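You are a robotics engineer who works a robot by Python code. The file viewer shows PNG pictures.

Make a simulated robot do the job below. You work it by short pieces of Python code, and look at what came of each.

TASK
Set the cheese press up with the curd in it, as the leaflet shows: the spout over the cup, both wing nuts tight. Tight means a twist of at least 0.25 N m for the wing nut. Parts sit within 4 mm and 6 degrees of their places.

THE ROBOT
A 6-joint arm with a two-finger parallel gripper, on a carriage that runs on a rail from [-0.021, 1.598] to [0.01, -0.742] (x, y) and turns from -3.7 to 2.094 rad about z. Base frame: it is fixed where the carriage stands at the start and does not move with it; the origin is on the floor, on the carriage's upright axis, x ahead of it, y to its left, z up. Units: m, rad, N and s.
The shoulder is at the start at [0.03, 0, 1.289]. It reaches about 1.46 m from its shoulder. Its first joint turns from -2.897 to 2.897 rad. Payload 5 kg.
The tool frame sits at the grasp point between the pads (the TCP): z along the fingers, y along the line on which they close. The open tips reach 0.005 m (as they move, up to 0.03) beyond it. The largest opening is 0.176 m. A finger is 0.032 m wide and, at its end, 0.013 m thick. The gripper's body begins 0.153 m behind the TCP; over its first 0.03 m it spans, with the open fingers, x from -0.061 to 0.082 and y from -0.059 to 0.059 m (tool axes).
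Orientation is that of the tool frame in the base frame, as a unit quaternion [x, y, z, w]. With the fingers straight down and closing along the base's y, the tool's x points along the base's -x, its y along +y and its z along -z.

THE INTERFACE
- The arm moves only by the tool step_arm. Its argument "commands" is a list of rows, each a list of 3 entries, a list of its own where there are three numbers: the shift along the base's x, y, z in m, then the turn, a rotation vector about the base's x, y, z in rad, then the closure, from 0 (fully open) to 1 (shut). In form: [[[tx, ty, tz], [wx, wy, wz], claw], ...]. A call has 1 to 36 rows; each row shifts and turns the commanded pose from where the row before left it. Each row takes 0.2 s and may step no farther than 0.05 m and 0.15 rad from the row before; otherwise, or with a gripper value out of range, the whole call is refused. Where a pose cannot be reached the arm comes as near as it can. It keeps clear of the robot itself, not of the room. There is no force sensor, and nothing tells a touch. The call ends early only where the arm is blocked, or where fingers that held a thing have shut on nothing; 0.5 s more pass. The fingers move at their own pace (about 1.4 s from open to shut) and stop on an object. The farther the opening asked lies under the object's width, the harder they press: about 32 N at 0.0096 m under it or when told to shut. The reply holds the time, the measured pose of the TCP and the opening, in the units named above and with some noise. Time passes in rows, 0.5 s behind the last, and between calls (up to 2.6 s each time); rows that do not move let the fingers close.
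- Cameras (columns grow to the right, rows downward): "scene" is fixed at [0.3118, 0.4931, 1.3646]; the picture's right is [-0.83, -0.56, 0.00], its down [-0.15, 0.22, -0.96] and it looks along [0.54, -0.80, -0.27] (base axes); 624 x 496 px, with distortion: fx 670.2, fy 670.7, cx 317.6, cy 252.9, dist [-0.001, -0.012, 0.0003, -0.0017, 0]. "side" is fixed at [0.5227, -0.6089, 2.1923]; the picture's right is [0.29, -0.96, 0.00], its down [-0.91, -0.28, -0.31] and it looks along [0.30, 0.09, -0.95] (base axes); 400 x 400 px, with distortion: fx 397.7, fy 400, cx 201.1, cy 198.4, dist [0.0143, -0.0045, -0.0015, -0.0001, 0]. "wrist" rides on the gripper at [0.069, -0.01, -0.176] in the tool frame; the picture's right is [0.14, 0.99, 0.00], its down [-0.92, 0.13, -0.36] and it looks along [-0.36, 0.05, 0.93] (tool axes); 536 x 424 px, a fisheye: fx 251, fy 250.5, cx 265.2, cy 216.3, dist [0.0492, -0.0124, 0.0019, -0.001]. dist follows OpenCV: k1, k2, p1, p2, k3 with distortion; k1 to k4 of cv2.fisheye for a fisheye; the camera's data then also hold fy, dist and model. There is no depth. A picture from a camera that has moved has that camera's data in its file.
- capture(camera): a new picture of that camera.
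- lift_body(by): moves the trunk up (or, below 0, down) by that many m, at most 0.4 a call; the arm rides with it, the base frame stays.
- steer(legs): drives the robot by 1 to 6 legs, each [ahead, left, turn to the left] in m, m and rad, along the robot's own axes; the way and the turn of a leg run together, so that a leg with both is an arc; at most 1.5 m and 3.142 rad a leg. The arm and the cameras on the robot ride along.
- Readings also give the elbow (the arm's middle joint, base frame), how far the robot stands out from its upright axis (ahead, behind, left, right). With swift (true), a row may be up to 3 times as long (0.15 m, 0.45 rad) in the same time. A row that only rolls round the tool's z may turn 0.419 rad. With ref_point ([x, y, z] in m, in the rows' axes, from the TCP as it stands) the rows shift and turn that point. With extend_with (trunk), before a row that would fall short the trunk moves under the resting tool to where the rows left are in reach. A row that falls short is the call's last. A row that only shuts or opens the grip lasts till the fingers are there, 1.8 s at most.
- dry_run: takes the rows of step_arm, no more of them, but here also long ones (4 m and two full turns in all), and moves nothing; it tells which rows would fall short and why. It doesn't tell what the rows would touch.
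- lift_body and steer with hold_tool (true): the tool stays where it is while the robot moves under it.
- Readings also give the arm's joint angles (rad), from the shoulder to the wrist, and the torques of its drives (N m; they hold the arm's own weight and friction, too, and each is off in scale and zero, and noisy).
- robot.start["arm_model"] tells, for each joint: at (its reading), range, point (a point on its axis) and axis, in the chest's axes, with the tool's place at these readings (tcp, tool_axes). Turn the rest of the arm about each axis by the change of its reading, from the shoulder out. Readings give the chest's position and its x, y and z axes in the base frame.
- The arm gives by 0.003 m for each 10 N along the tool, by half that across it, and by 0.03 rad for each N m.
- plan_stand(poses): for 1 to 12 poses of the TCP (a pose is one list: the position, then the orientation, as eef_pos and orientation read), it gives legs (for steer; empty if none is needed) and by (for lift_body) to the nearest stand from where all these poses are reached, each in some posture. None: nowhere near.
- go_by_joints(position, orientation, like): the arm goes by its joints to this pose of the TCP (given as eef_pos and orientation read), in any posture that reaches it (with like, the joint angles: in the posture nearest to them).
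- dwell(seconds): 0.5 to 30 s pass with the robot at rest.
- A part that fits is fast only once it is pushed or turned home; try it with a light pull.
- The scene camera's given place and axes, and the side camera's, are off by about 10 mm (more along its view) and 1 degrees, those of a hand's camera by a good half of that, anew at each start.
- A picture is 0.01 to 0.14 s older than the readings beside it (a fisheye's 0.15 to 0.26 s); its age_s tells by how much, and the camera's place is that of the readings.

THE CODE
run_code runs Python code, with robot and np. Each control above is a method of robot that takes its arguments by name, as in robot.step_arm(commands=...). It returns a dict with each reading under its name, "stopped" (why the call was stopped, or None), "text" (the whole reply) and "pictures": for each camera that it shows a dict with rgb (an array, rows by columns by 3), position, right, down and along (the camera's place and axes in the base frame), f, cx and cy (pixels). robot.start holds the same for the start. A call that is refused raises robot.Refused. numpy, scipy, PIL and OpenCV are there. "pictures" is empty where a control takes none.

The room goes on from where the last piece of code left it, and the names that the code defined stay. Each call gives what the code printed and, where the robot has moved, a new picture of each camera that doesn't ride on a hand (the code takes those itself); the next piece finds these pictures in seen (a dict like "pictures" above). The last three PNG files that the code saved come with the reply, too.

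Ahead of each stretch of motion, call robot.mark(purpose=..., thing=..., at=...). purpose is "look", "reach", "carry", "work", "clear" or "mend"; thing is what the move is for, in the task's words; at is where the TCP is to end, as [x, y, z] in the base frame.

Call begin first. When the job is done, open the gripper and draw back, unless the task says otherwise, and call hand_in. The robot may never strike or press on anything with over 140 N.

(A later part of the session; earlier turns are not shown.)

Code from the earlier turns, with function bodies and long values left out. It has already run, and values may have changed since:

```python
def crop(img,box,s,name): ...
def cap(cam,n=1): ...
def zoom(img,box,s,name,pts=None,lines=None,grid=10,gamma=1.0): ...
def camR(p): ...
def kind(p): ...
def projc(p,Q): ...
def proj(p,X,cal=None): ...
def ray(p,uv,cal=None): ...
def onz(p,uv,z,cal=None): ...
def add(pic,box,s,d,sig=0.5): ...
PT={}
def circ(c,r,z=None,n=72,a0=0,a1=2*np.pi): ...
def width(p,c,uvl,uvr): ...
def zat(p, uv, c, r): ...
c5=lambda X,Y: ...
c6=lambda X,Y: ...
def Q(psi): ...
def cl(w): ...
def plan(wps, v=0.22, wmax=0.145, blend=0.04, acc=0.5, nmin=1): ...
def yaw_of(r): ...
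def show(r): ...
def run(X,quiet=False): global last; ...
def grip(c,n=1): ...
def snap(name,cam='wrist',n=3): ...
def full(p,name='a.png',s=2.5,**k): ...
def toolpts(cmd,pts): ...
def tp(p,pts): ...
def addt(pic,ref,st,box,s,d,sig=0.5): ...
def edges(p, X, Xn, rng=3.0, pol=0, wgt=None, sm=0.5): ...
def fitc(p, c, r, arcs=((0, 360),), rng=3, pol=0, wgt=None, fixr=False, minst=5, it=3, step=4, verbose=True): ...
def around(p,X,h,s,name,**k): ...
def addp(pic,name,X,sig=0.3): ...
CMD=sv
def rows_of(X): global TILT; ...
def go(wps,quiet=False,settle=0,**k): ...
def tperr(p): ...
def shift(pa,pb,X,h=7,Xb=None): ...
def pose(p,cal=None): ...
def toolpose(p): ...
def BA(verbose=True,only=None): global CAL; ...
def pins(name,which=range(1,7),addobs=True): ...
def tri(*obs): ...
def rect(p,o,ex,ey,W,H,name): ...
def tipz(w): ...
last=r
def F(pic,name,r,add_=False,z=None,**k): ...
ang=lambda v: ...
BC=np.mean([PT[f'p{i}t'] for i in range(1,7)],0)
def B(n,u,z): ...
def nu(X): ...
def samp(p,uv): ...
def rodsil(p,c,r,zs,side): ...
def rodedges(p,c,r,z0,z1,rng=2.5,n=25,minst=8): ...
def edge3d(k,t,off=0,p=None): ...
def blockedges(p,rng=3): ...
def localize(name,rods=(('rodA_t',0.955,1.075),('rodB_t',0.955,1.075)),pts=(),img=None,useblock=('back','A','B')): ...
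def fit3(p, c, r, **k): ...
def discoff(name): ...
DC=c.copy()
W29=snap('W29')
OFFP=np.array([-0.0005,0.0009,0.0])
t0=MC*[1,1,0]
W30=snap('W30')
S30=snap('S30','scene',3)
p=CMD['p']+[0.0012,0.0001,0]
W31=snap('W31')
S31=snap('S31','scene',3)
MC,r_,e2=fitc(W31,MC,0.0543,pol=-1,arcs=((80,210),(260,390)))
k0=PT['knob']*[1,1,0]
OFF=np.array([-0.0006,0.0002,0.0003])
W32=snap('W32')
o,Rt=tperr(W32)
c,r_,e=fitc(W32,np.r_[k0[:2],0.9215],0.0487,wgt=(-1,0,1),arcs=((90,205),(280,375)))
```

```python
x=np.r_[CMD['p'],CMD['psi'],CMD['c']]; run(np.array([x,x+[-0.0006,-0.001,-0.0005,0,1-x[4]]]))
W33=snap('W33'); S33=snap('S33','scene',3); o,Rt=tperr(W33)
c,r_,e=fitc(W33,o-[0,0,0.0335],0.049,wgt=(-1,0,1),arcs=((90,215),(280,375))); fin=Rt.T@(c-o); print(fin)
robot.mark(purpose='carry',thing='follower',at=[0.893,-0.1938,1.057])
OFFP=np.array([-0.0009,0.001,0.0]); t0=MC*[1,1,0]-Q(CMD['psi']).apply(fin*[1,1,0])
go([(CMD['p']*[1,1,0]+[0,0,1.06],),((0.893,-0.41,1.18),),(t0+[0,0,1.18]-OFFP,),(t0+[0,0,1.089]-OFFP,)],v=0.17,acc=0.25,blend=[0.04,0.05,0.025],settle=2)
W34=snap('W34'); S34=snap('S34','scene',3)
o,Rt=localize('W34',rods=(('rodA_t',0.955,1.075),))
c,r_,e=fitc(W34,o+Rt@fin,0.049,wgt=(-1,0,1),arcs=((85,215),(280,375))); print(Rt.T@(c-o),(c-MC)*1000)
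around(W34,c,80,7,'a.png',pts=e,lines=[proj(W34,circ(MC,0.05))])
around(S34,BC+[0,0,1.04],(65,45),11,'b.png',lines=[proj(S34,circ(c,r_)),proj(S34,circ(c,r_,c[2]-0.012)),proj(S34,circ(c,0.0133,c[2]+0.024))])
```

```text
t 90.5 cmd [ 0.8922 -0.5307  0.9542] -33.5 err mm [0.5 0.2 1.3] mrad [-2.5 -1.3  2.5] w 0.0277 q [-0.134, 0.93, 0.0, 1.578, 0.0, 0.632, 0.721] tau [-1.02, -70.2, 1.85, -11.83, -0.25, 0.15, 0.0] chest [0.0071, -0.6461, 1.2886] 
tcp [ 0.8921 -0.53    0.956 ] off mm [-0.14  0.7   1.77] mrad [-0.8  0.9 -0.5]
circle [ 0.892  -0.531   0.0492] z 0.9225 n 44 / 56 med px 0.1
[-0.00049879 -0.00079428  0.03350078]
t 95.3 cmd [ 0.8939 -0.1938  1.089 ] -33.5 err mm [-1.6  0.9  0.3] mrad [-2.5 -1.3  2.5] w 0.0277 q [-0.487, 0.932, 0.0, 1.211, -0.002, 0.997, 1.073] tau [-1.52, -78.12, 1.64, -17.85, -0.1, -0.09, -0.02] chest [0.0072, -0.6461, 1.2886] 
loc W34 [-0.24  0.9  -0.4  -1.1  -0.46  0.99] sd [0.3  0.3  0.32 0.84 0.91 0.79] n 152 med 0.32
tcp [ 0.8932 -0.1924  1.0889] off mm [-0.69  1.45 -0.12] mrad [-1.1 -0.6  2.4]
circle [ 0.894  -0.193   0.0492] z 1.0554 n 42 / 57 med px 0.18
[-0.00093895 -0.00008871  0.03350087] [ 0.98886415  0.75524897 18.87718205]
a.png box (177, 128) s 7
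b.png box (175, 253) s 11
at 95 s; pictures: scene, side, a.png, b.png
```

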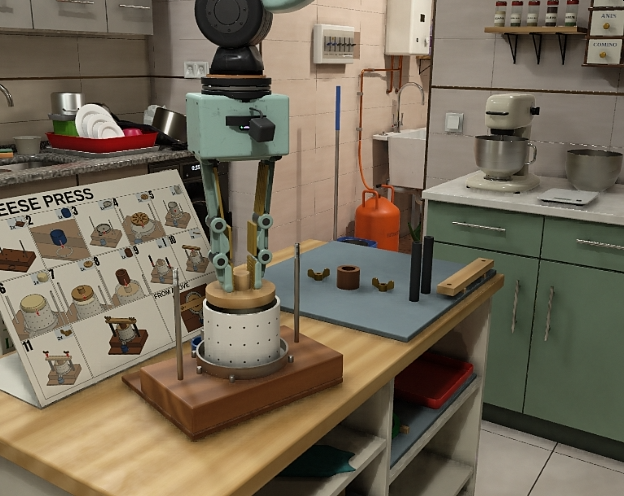

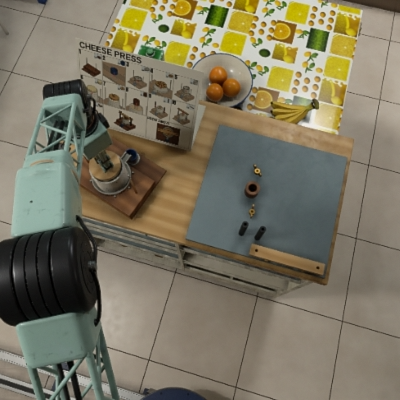

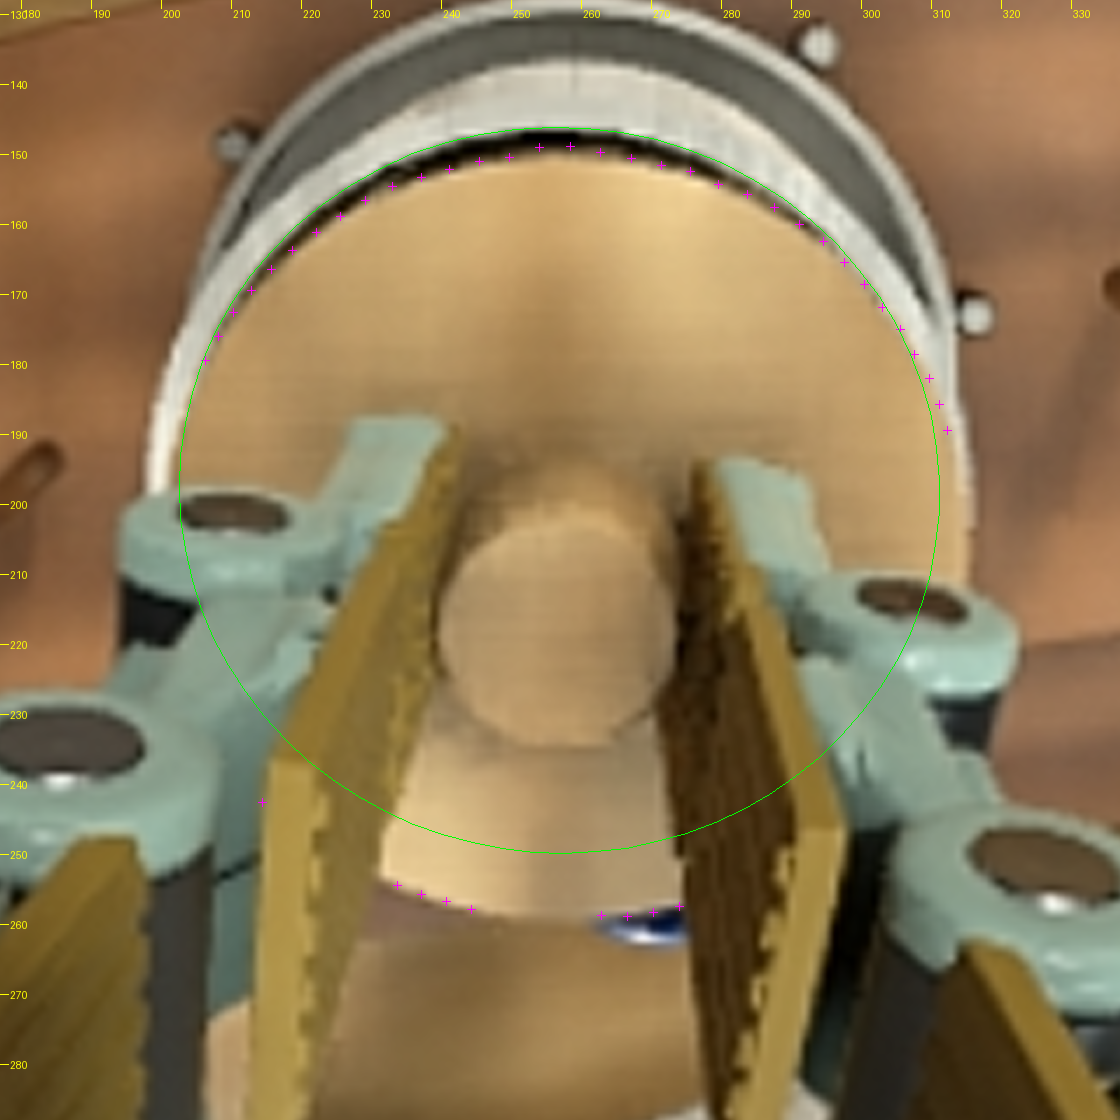

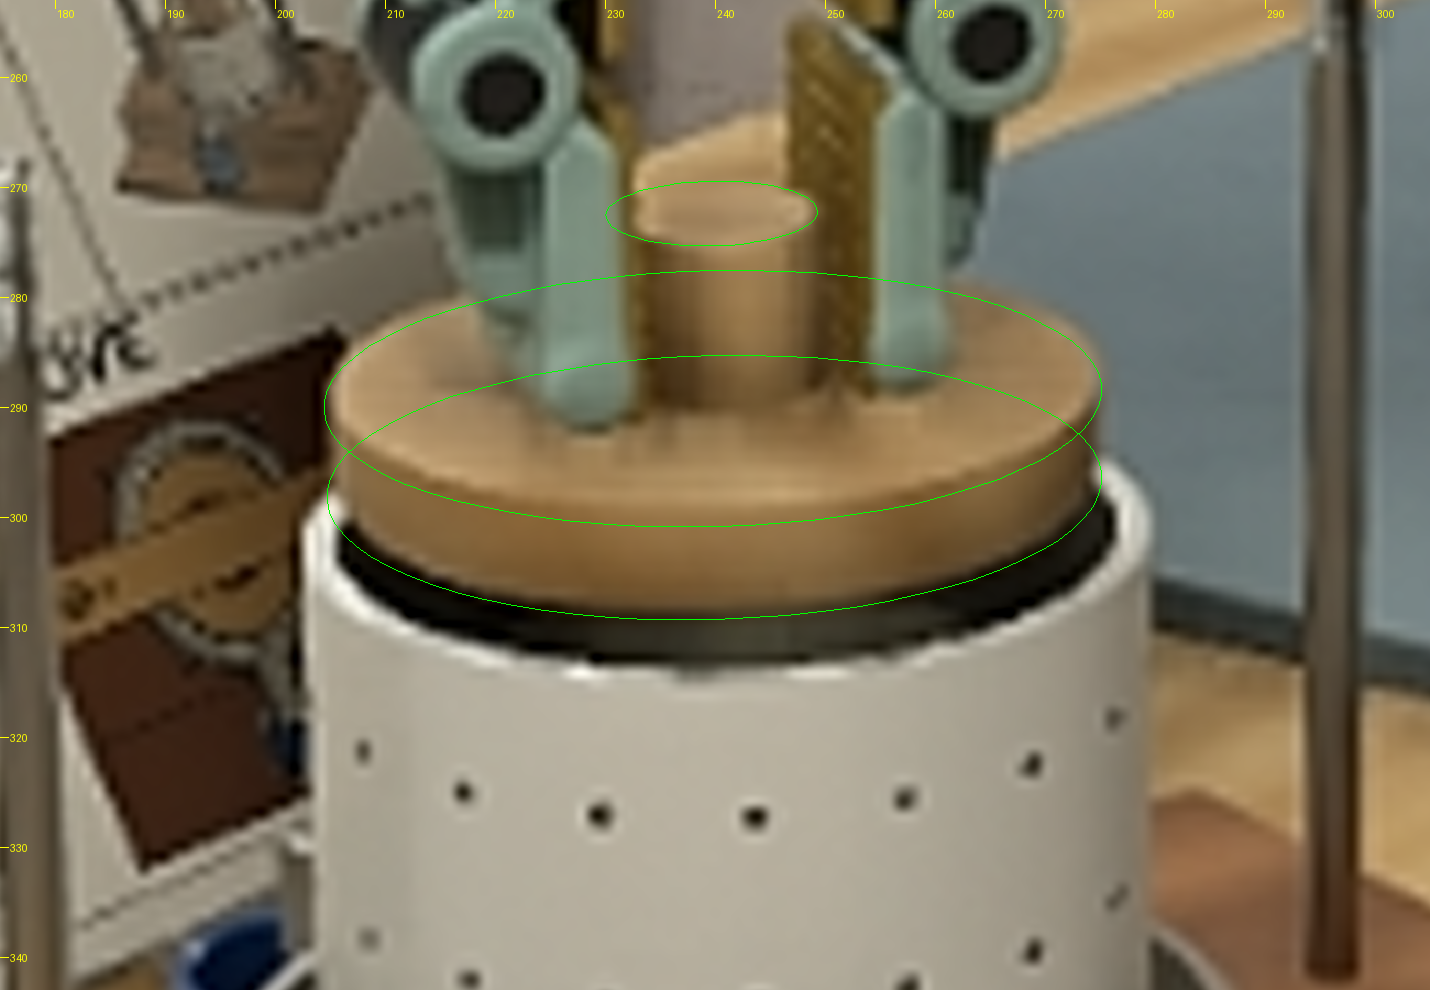

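```python
c,r_,e=fitc(W34,o-[0,0,0.0325],0.0485,pol=-1,arcs=((110,185),(305,345)),rng=2); print(Rt.T@(c-o),(c-MC)*1000)
d=c-MC; d[:2]=(d[:2]+[0.0006,0.001])/2
p=CMD['p']-[d[0],d[1],0]
go([(p+[0,0,-0.002],),(p+[0,0,-0.0335],)],v=0.03,acc=0.04,blend=0.001)
W35=snap('W35'); S35=snap('S35','scene',3)
o,Rt=localize('W35',rods=(('rodA_t',0.955,1.075),))
around(W35,MC,80,7,'a.png',lines=[proj(W35,circ(MC,0.05))])
around(S35,BC+[0,0,1.04],(65,45),11,'b.png',lines=[proj(S35,circ(MC,0.0485,1.0232)),proj(S35,circ(MC,0.0135,1.0465))])
```

```text
circle [ 0.8935 -0.193   0.0489] z 1.0564 n 27 / 29 med px 0.21
[-0.00053712 -0.00031783  0.03250083] [ 0.52660598  0.78598401 19.87689206]
t 97.4 cmd [ 0.8933 -0.1947  1.0555] -33.5 err mm [-0.5  0.3  1.1] mrad [-1.9  0.6  2.5] w 0.0277 q [-0.485, 0.958, 0.0, 1.23, 0.0, 0.955, 1.072] tau [-1.79, -73.21, 1.64, -16.09, -0.07, -0.54, 0.02] chest [0.0071, -0.6462, 1.2886] 
loc W35 [ 0.29  0.34 -1.77 -1.1  -0.52  0.99] sd [0.27 0.27 0.28 0.81 0.92 0.75] n 150 med 0.24
tcp [ 0.8925 -0.1939  1.0573] off mm [-0.87  0.83  1.78] mrad [-2.4  0.3  2.2]
a.png box (177, 133) s 7
b.png box (175, 253) s 11
at 97 s; pictures: scene, side, a.png, b.png
```

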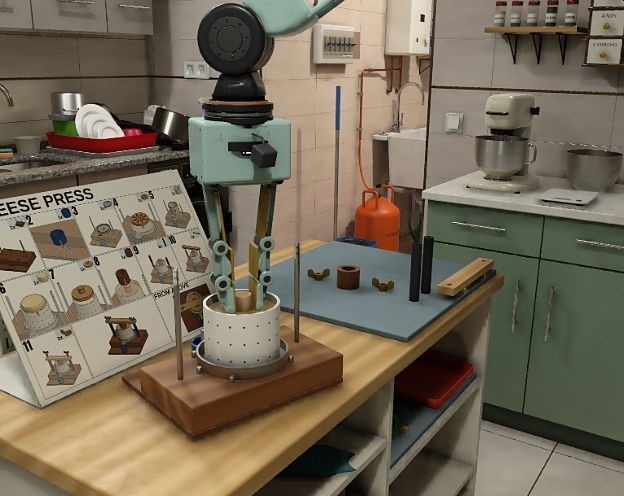

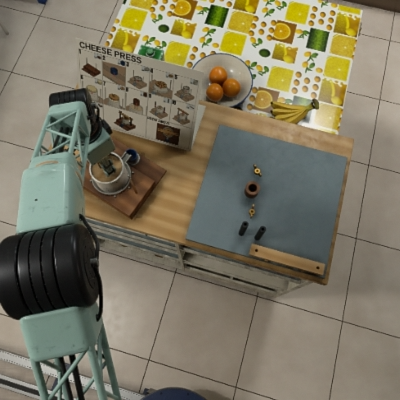

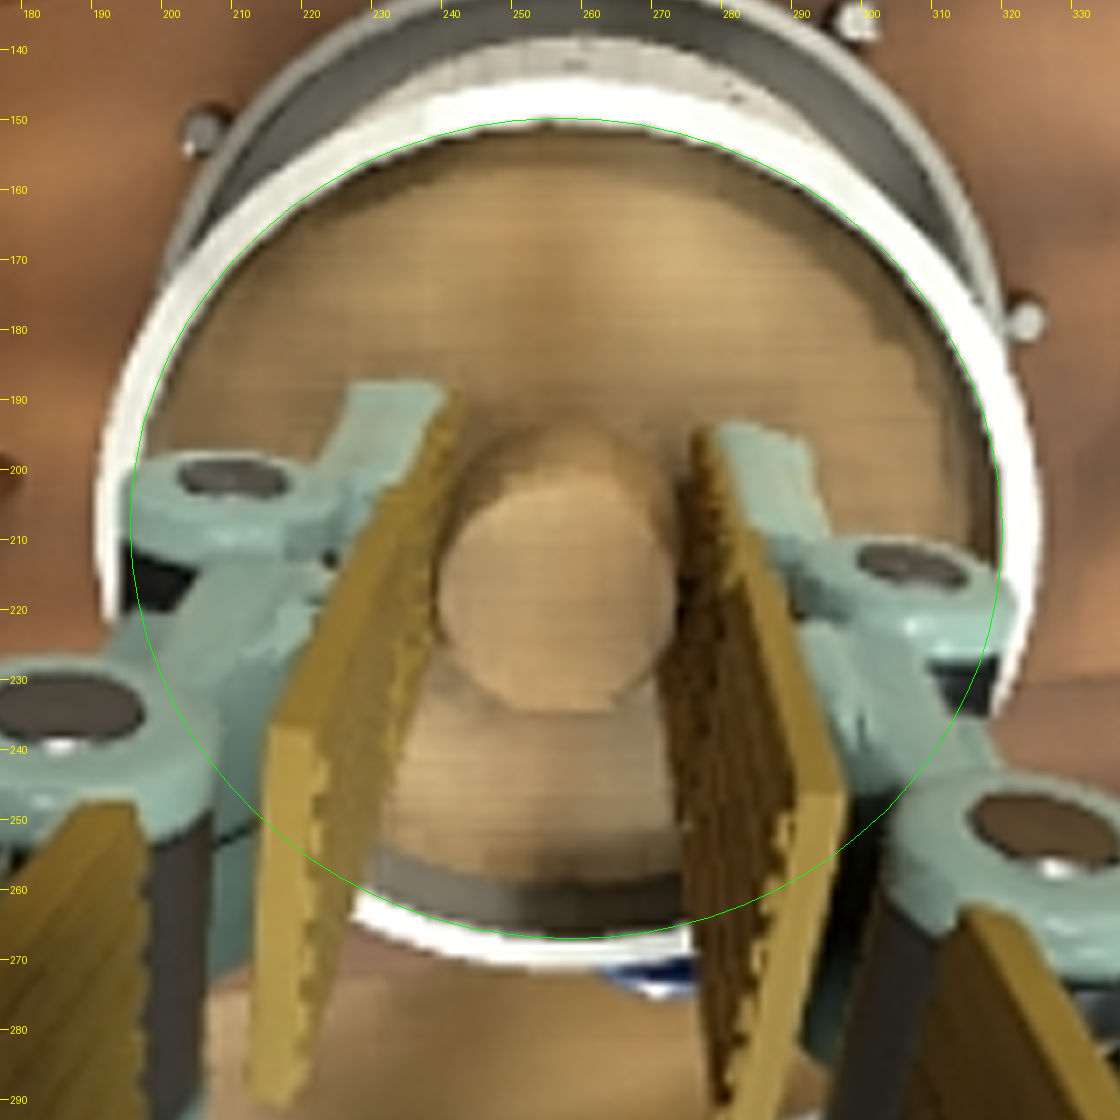

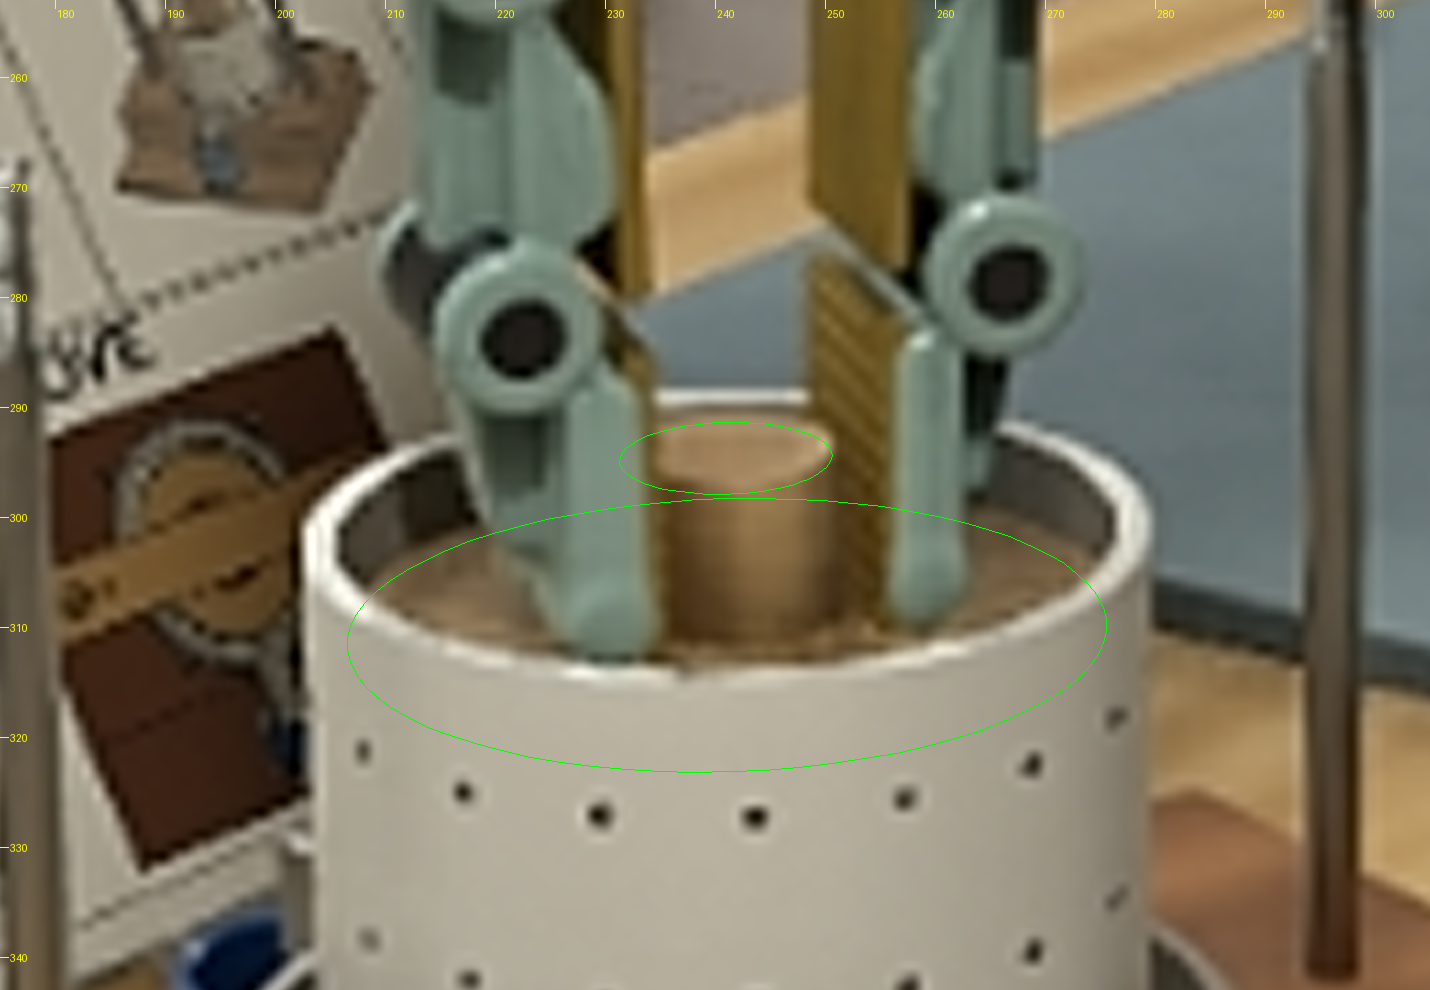

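```python
robot.mark(purpose='clear',thing='follower',at=[0.893,-0.194,1.12])
grip(cl(0.046))
W36=snap('W36'); o,Rt=localize('W36',rods=(('rodA_t',0.955,1.075),))
KC,r_,e=fitc(W36,np.r_[MC[:2],1.0478],0.0135,minst=2,step=6); print((KC-MC)*1000)
around(W36,KC,40,12,'c.png',pts=e)
s0=PT['spacer']*[1,1,0]; OFF=np.array([-0.0006,0.0005,0.0005])
robot.mark(purpose='reach',thing='spacer',at=[0.9939,-0.6566,0.957])
go([(CMD['p']*[1,1,0]+[0,0,1.12],),(B(0.08,-0.07,1.15),None,cl(0.055)),(s0+[0,0,1.05]-OFF,None,cl(0.066)),(s0+[0,0,0.957]-OFF,)],v=0.22,acc=0.3,blend=[0.03,0.05,0.04])
grip(1.0)
W37=snap('W37'); S37=snap('S37','scene',4); o,Rt=tperr(W37)
c,r_,e=fitc(W37,o-[0,0,0.008],0.0146,pol=1); sin_=Rt.T@(c-o); print(sin_)
full(W37,pts=np.r_[e,proj(W37,np.array(list(PT.values())))])
around(S37,KC,(45,30),15,'b.png',lines=[proj(S37,circ(KC,0.0135)),proj(S37,circ(KC,0.0135,1.0248))])
```

```text
t 98.2 cmd [ 0.8933 -0.1947  1.0555] -33.5 err mm [-0.4  0.4  1.5] mrad [0.  0.  2.5] w 0.0455 q [-0.485, 0.958, 0.0, 1.23, 0.0, 0.953, 1.072] tau [-1.55, -73.58, 1.54, -14.88, -0.07, -0.15, -0.02] chest [0.007, -0.6462, 1.2886] 
loc W36 [ 0.02  0.16 -1.85 -1.14 -0.39  0.92] sd [0.28 0.27 0.29 0.81 0.92 0.76] n 149 med 0.31
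tcp [ 0.8922 -0.194   1.0576] off mm [-1.15  0.78  2.12] mrad [-1.7 -0.2  2.1]
circle [ 0.8925 -0.1943  0.0128] z 1.0478 n 58 / 60 med px 0.18
[-0.49439233 -0.5526607  11.3       ]
c.png box (216, 178) s 12
t 102.4 cmd [ 0.9945 -0.6571  0.9565] -33.5 err mm [-0.5 -0.5 -2.3] mrad [-2.1  6.9  6.4] w 0.0653 q [0.012, 1.042, 0.0, 1.281, -0.002, 0.824, 0.571] tau [-1.39, -79.23, 1.58, -15.2, -0.06, 0.15, 0.04] chest [0.0073, -0.646, 1.2886] 
t 103.4 cmd [ 0.9945 -0.6571  0.9565] -33.5 err mm [-0.8 -0.5 -0.5] mrad [0.  0.  4.5] w 0.0475 q [0.01, 1.04, 0.0, 1.288, -0.002, 0.815, 0.571] tau [-1.13, -76.79, 1.88, -14.15, -0.02, -0.01, -0.06] chest [0.0071, -0.6461, 1.2886] 
tcp [ 0.9939 -0.6576  0.957 ] off mm [-0.57 -0.55  0.49] mrad [-2.7 -0.1  4.4]
circle [ 0.9936 -0.6574  0.0147] z 0.949 n 90 / 90 med px 0.1
[0.00041905 0.00000325 0.00799936]
b.png box (196, 263) s 15
at 103 s; pictures: scene, side, c.png, a.png, b.png
```

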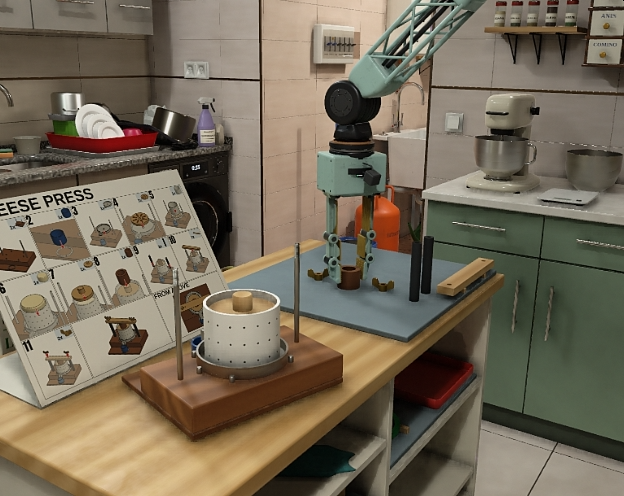

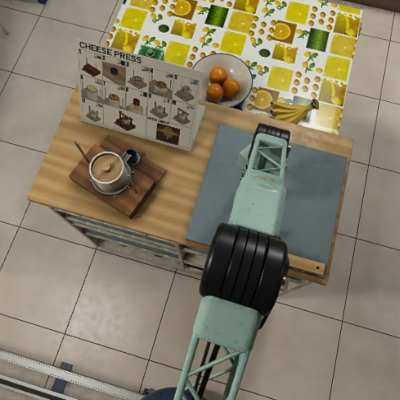

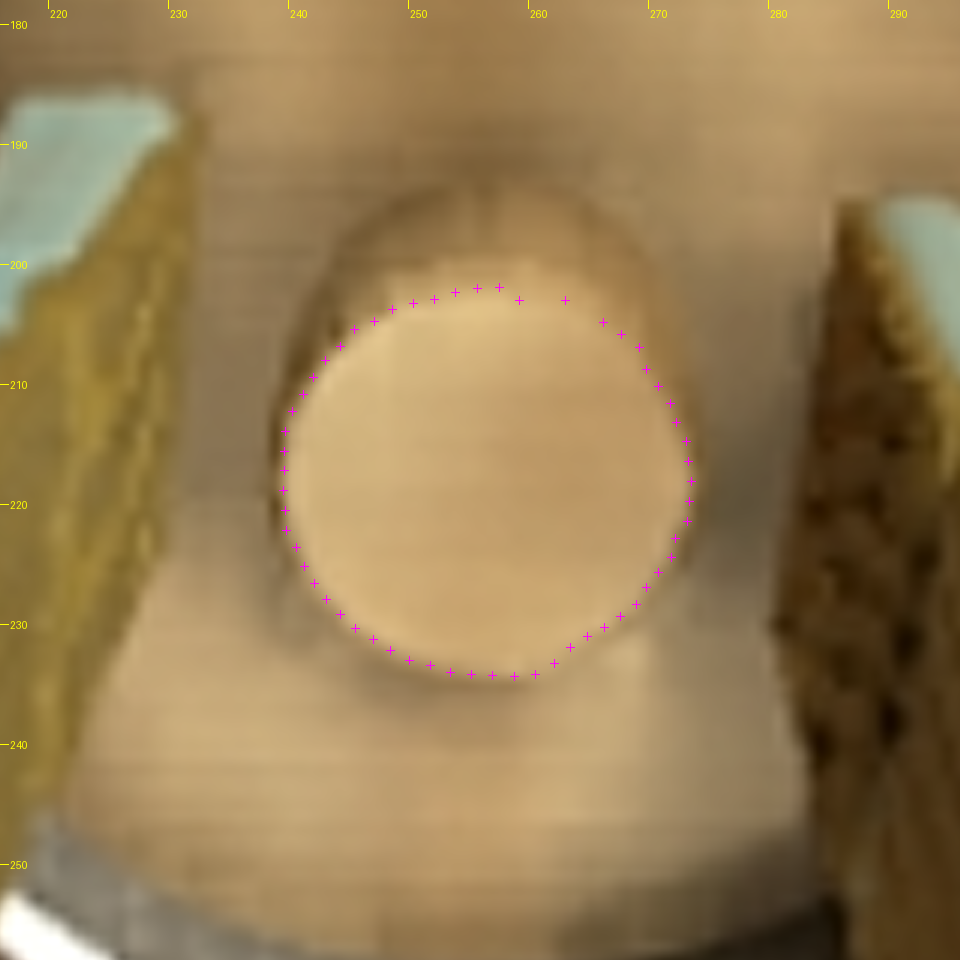

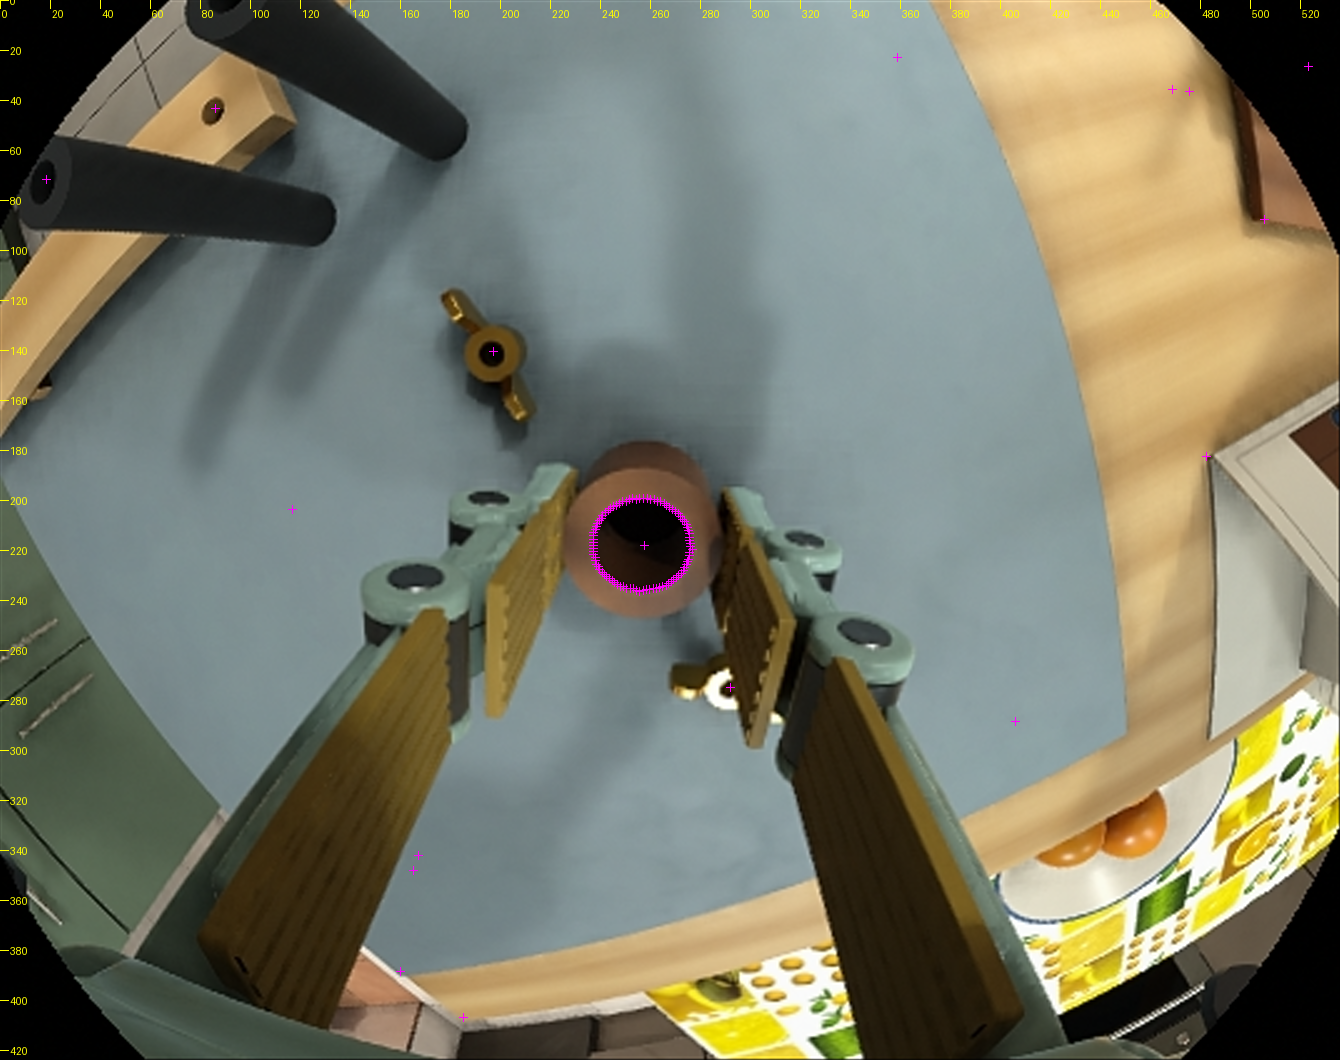

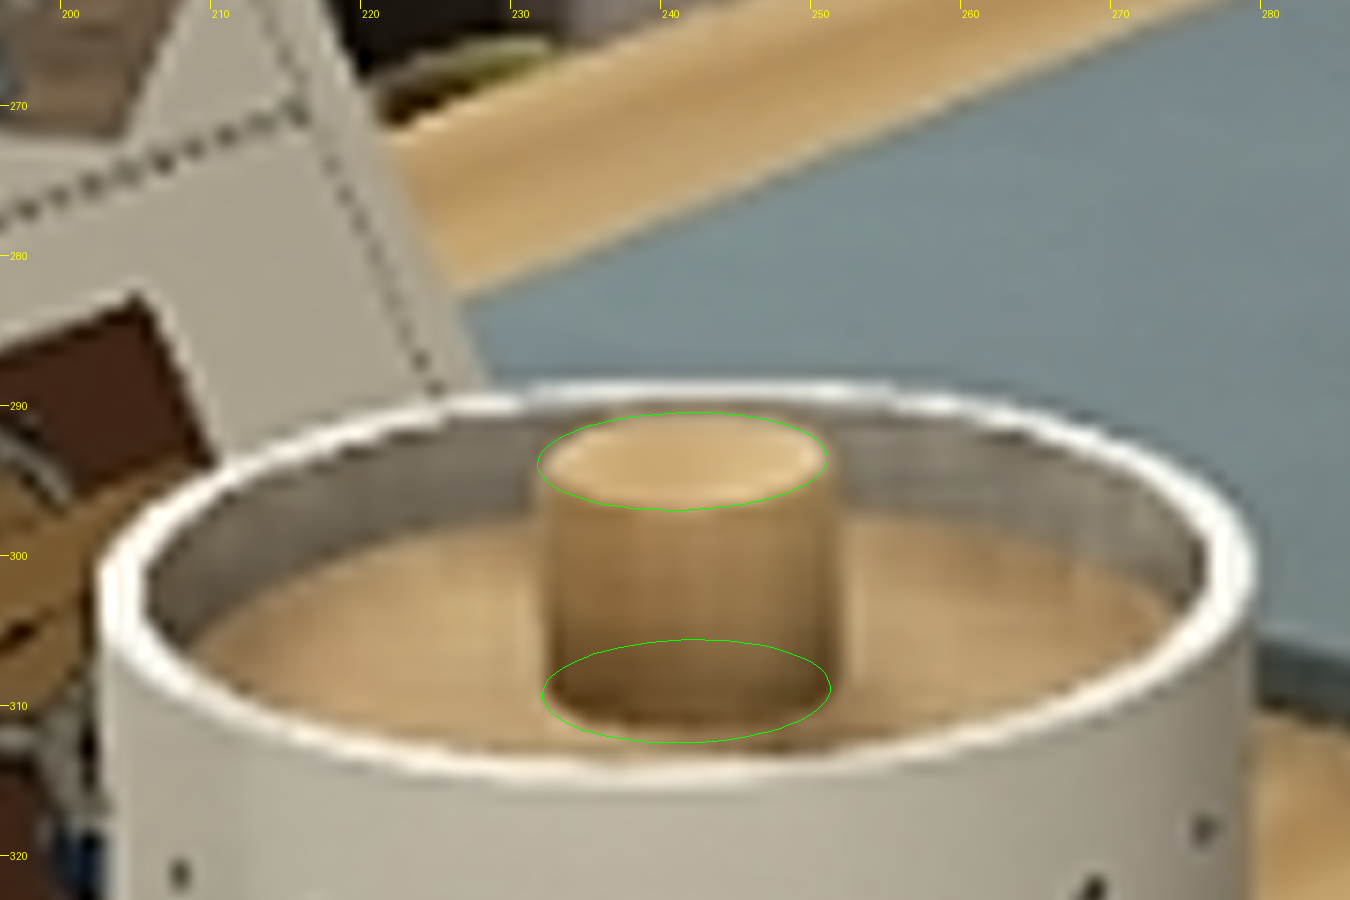

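```python
robot.mark(purpose='carry',thing='spacer',at=[0.8925,-0.1943,1.073])
OFFP=np.array([-0.0009,0.001,0.0]); t0=KC*[1,1,0]-Q(CMD['psi']).apply(sin_*[1,1,0])
go([(CMD['p']*[1,1,0]+[0,0,1.02],),(B(0.085,-0.07,1.135),),(t0+[0,0,1.135]-OFFP,),(t0+[0,0,1.1005]-OFFP,)],v=0.18,acc=0.25,blend=[0.03,0.05,0.025],settle=2)
W38=snap('W38'); S38=snap('S38','scene',3)
o,Rt=localize('W38',rods=(('rodA_t',0.955,1.075),))
m,r_,e1=fitc(W38,MC,0.0543,pol=-1,arcs=((85,130),(170,215),(310,345)),rng=2); print((m-MC)*1000)
c,r_,e=fitc(W38,o+Rt@sin_,0.0146,pol=1); print(Rt.T@(c-o),(c-KC)*1000)
cb,r_,e2=fitc(W38,o-[0,0,0.0475],0.024,pol=1,arcs=((85,210),),fixr=True); print(Rt.T@(cb-o),(cb-KC)*1000)
around(W38,KC,60,9,'a.png',pts=np.r_[e,e1,e2],lines=[proj(W38,circ(KC,0.0128))])
around(S38,KC+[0,0,0.01],(45,35),15,'b.png',lines=[proj(S38,circ(KC,0.0141)),proj(S38,circ(cb,0.024)),proj(S38,circ(c,0.024))])
```

```text
t 107.9 cmd [ 0.8937 -0.1956  1.1005] -33.5 err mm [-2.4 -1.8  0. ] mrad [ 1.9 -0.6  4.5] w 0.0475 q [-0.485, 0.918, 0.0, 1.216, 0.0, 1.007, 1.066] tau [-1.03, -77.28, 1.76, -17.14, 0.08, -0.06, 0.02] chest [0.0072, -0.6461, 1.2886] 
loc W38 [-0.49 -0.43 -1.   -1.4  -0.13  0.43] sd [0.31 0.31 0.35 0.84 0.91 0.8 ] n 153 med 0.31
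tcp [ 0.8912 -0.1955  1.1008] off mm [-2.49  0.06  0.27] mrad [-1.4 -0.4  6.6]
circle [ 0.893  -0.1939  0.0543] z 1.0365 n 31 / 33 med px 0.1
[ 0.02729268 -0.08466219  0.        ]
circle [ 0.8909 -0.1953  0.0147] z 1.0928 n 90 / 90 med px 0.1
[0.00042075 0.00002282 0.00799934] [-1.58245582 -0.93968997 44.9697973 ]
circle [ 0.8909 -0.1954  0.024 ] z 1.0533 n 32 / 32 med px 0.1
[ 0.00033926 -0.00002363  0.04749971] [-1.52470534 -1.07852712  5.46960389]
a.png box (199, 141) s 9
b.png box (196, 251) s 15
at 108 s; pictures: scene, side, a.png, b.png
```

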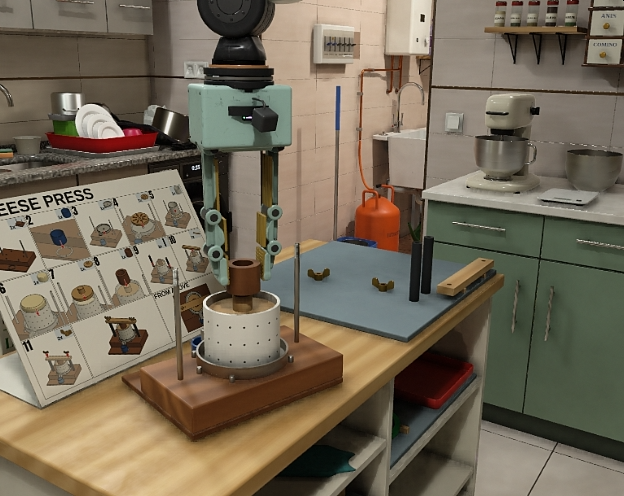

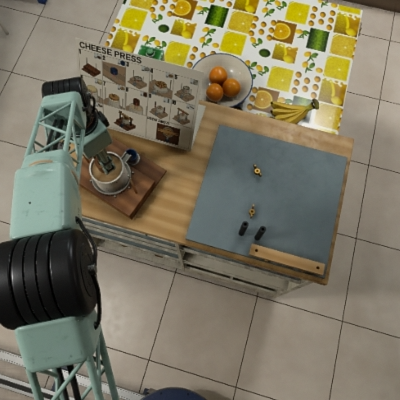

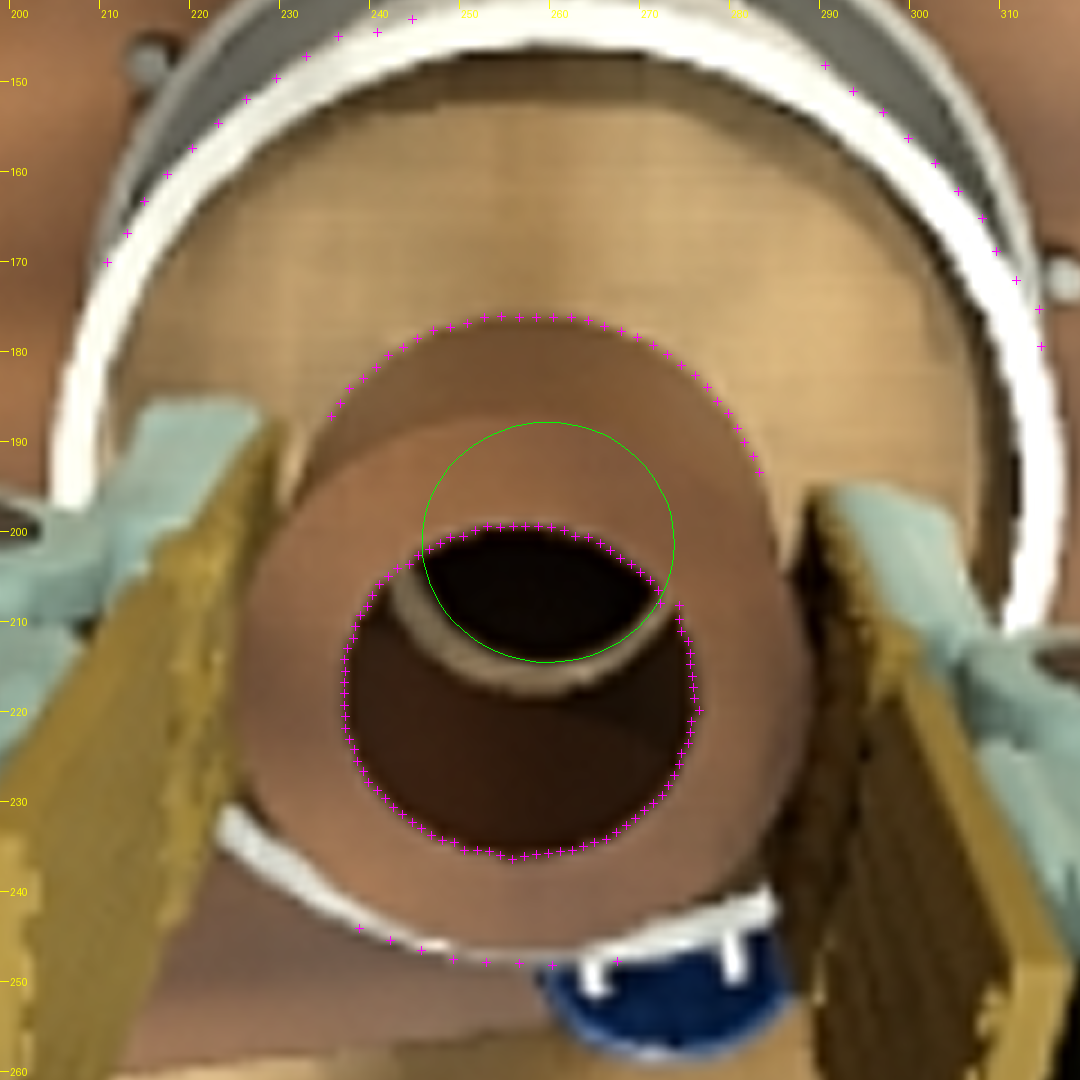

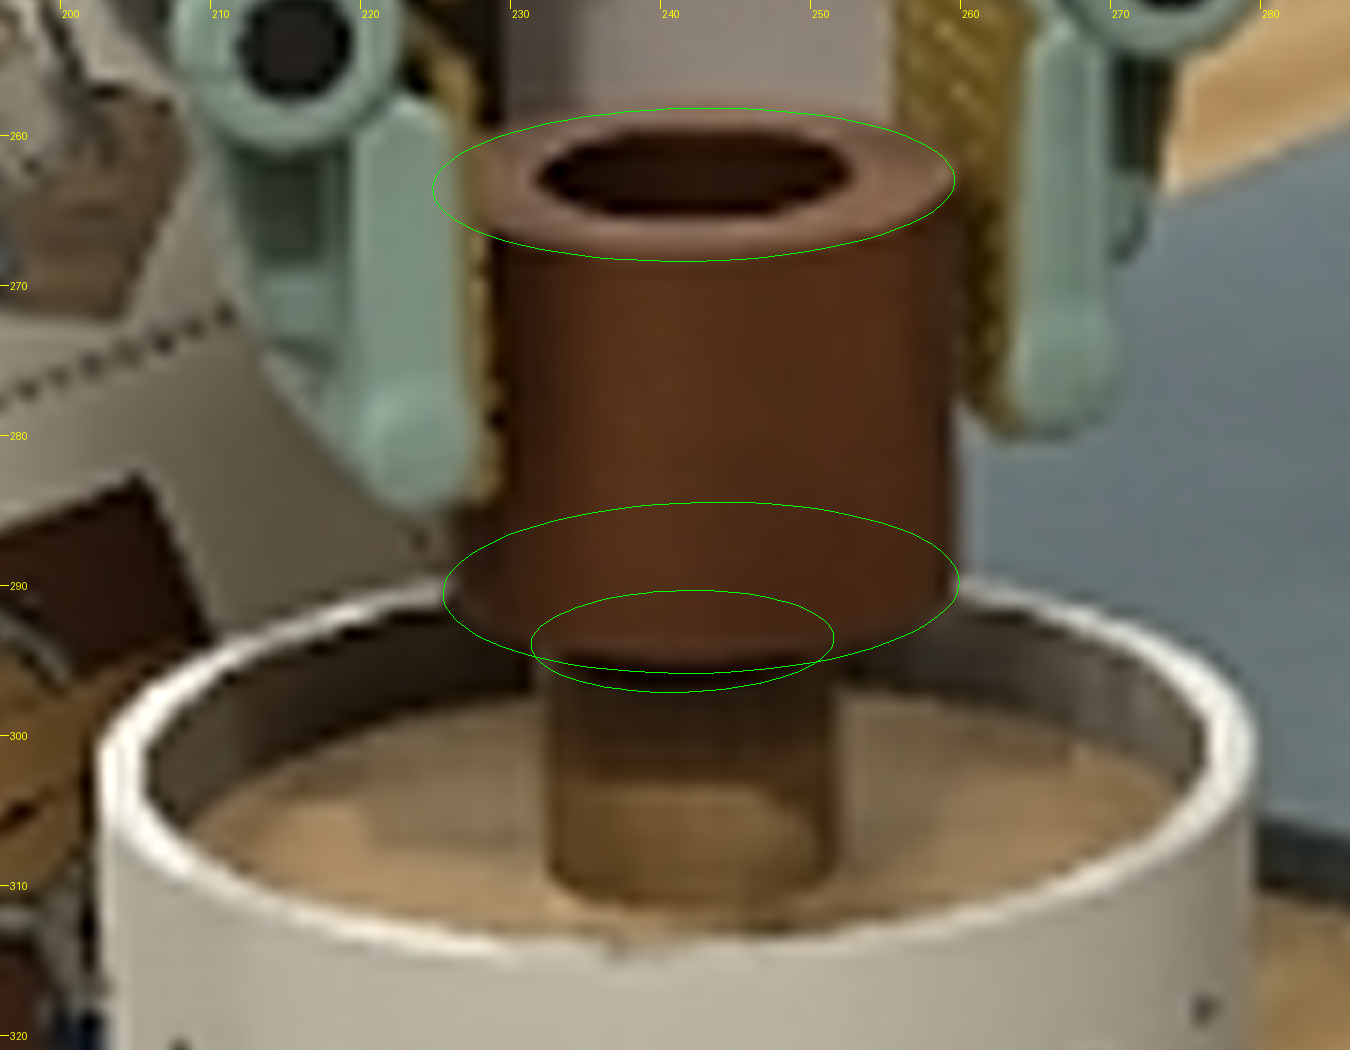

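```python
def zerr(): return last['eef_pos'][2]-CMD['p'][2]
p=CMD['p']+[0.001,0.0007,0]
go([(p+[0,0,-0.002],),(p+[0,0,-0.0105],)],v=0.02,acc=0.04,blend=0.001)
if zerr()<0.0025 and last['joint torques'][1]<-73:
    go([(p+[0,0,-0.0285],)],v=0.04,acc=0.1)
W39=snap('W39'); S39=snap('S39','scene',3)
o,Rt=localize('W39',rods=(('rodA_t',0.955,1.075),))
c,r_,e=fitc(W39,o+Rt@sin_,0.0146,pol=1); print(Rt.T@(c-o),(c-KC)*1000)
around(W39,KC,60,9,'a.png')
around(S39,KC+[0,0,0.01],(45,35),15,'b.png',lines=[proj(S39,circ(KC,0.024,1.0258)),proj(S39,circ(c,0.024))])
```

```text
t 109.5 cmd [ 0.8947 -0.1949  1.09  ] -33.5 err mm [-0.7 -0.3 -0.9] mrad [0.  0.  4.5] w 0.0475 q [-0.485, 0.932, 0.0, 1.215, -0.002, 0.997, 1.066] tau [-1.69, -78.26, 1.61, -17.55, 0.05, 0.03, -0.08] chest [0.0073, -0.646, 1.2886] 
t 110.8 cmd [ 0.8947 -0.1949  1.072 ] -33.5 err mm [-1.1  0.7 -0.3] mrad [ 1.9 -0.6  4.5] w 0.0475 q [-0.485, 0.946, 0.0, 1.22, 0.0, 0.976, 1.066] tau [-1.43, -77.22, 1.79, -17.25, -0.01, 0.1, 0.08] chest [0.0072, -0.6461, 1.2886] 
loc W39 [ 0.28  1.07 -0.71 -0.76 -0.59  1.31] sd [0.29 0.28 0.3  0.82 0.91 0.76] n 150 med 0.31
tcp [ 0.8936 -0.1942  1.0727] off mm [-1.08  0.62  0.71] mrad [-3.1 -0.4  4.4]
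circle [ 0.8933 -0.194   0.0147] z 1.0647 n 90 / 90 med px 0.11
[ 0.00044514 -0.00001113  0.00799934] [ 0.79506256  0.29148685 16.90902544]
a.png box (196, 149) s 9
b.png box (196, 251) s 15
at 111 s; pictures: scene, side, a.png, b.png
```

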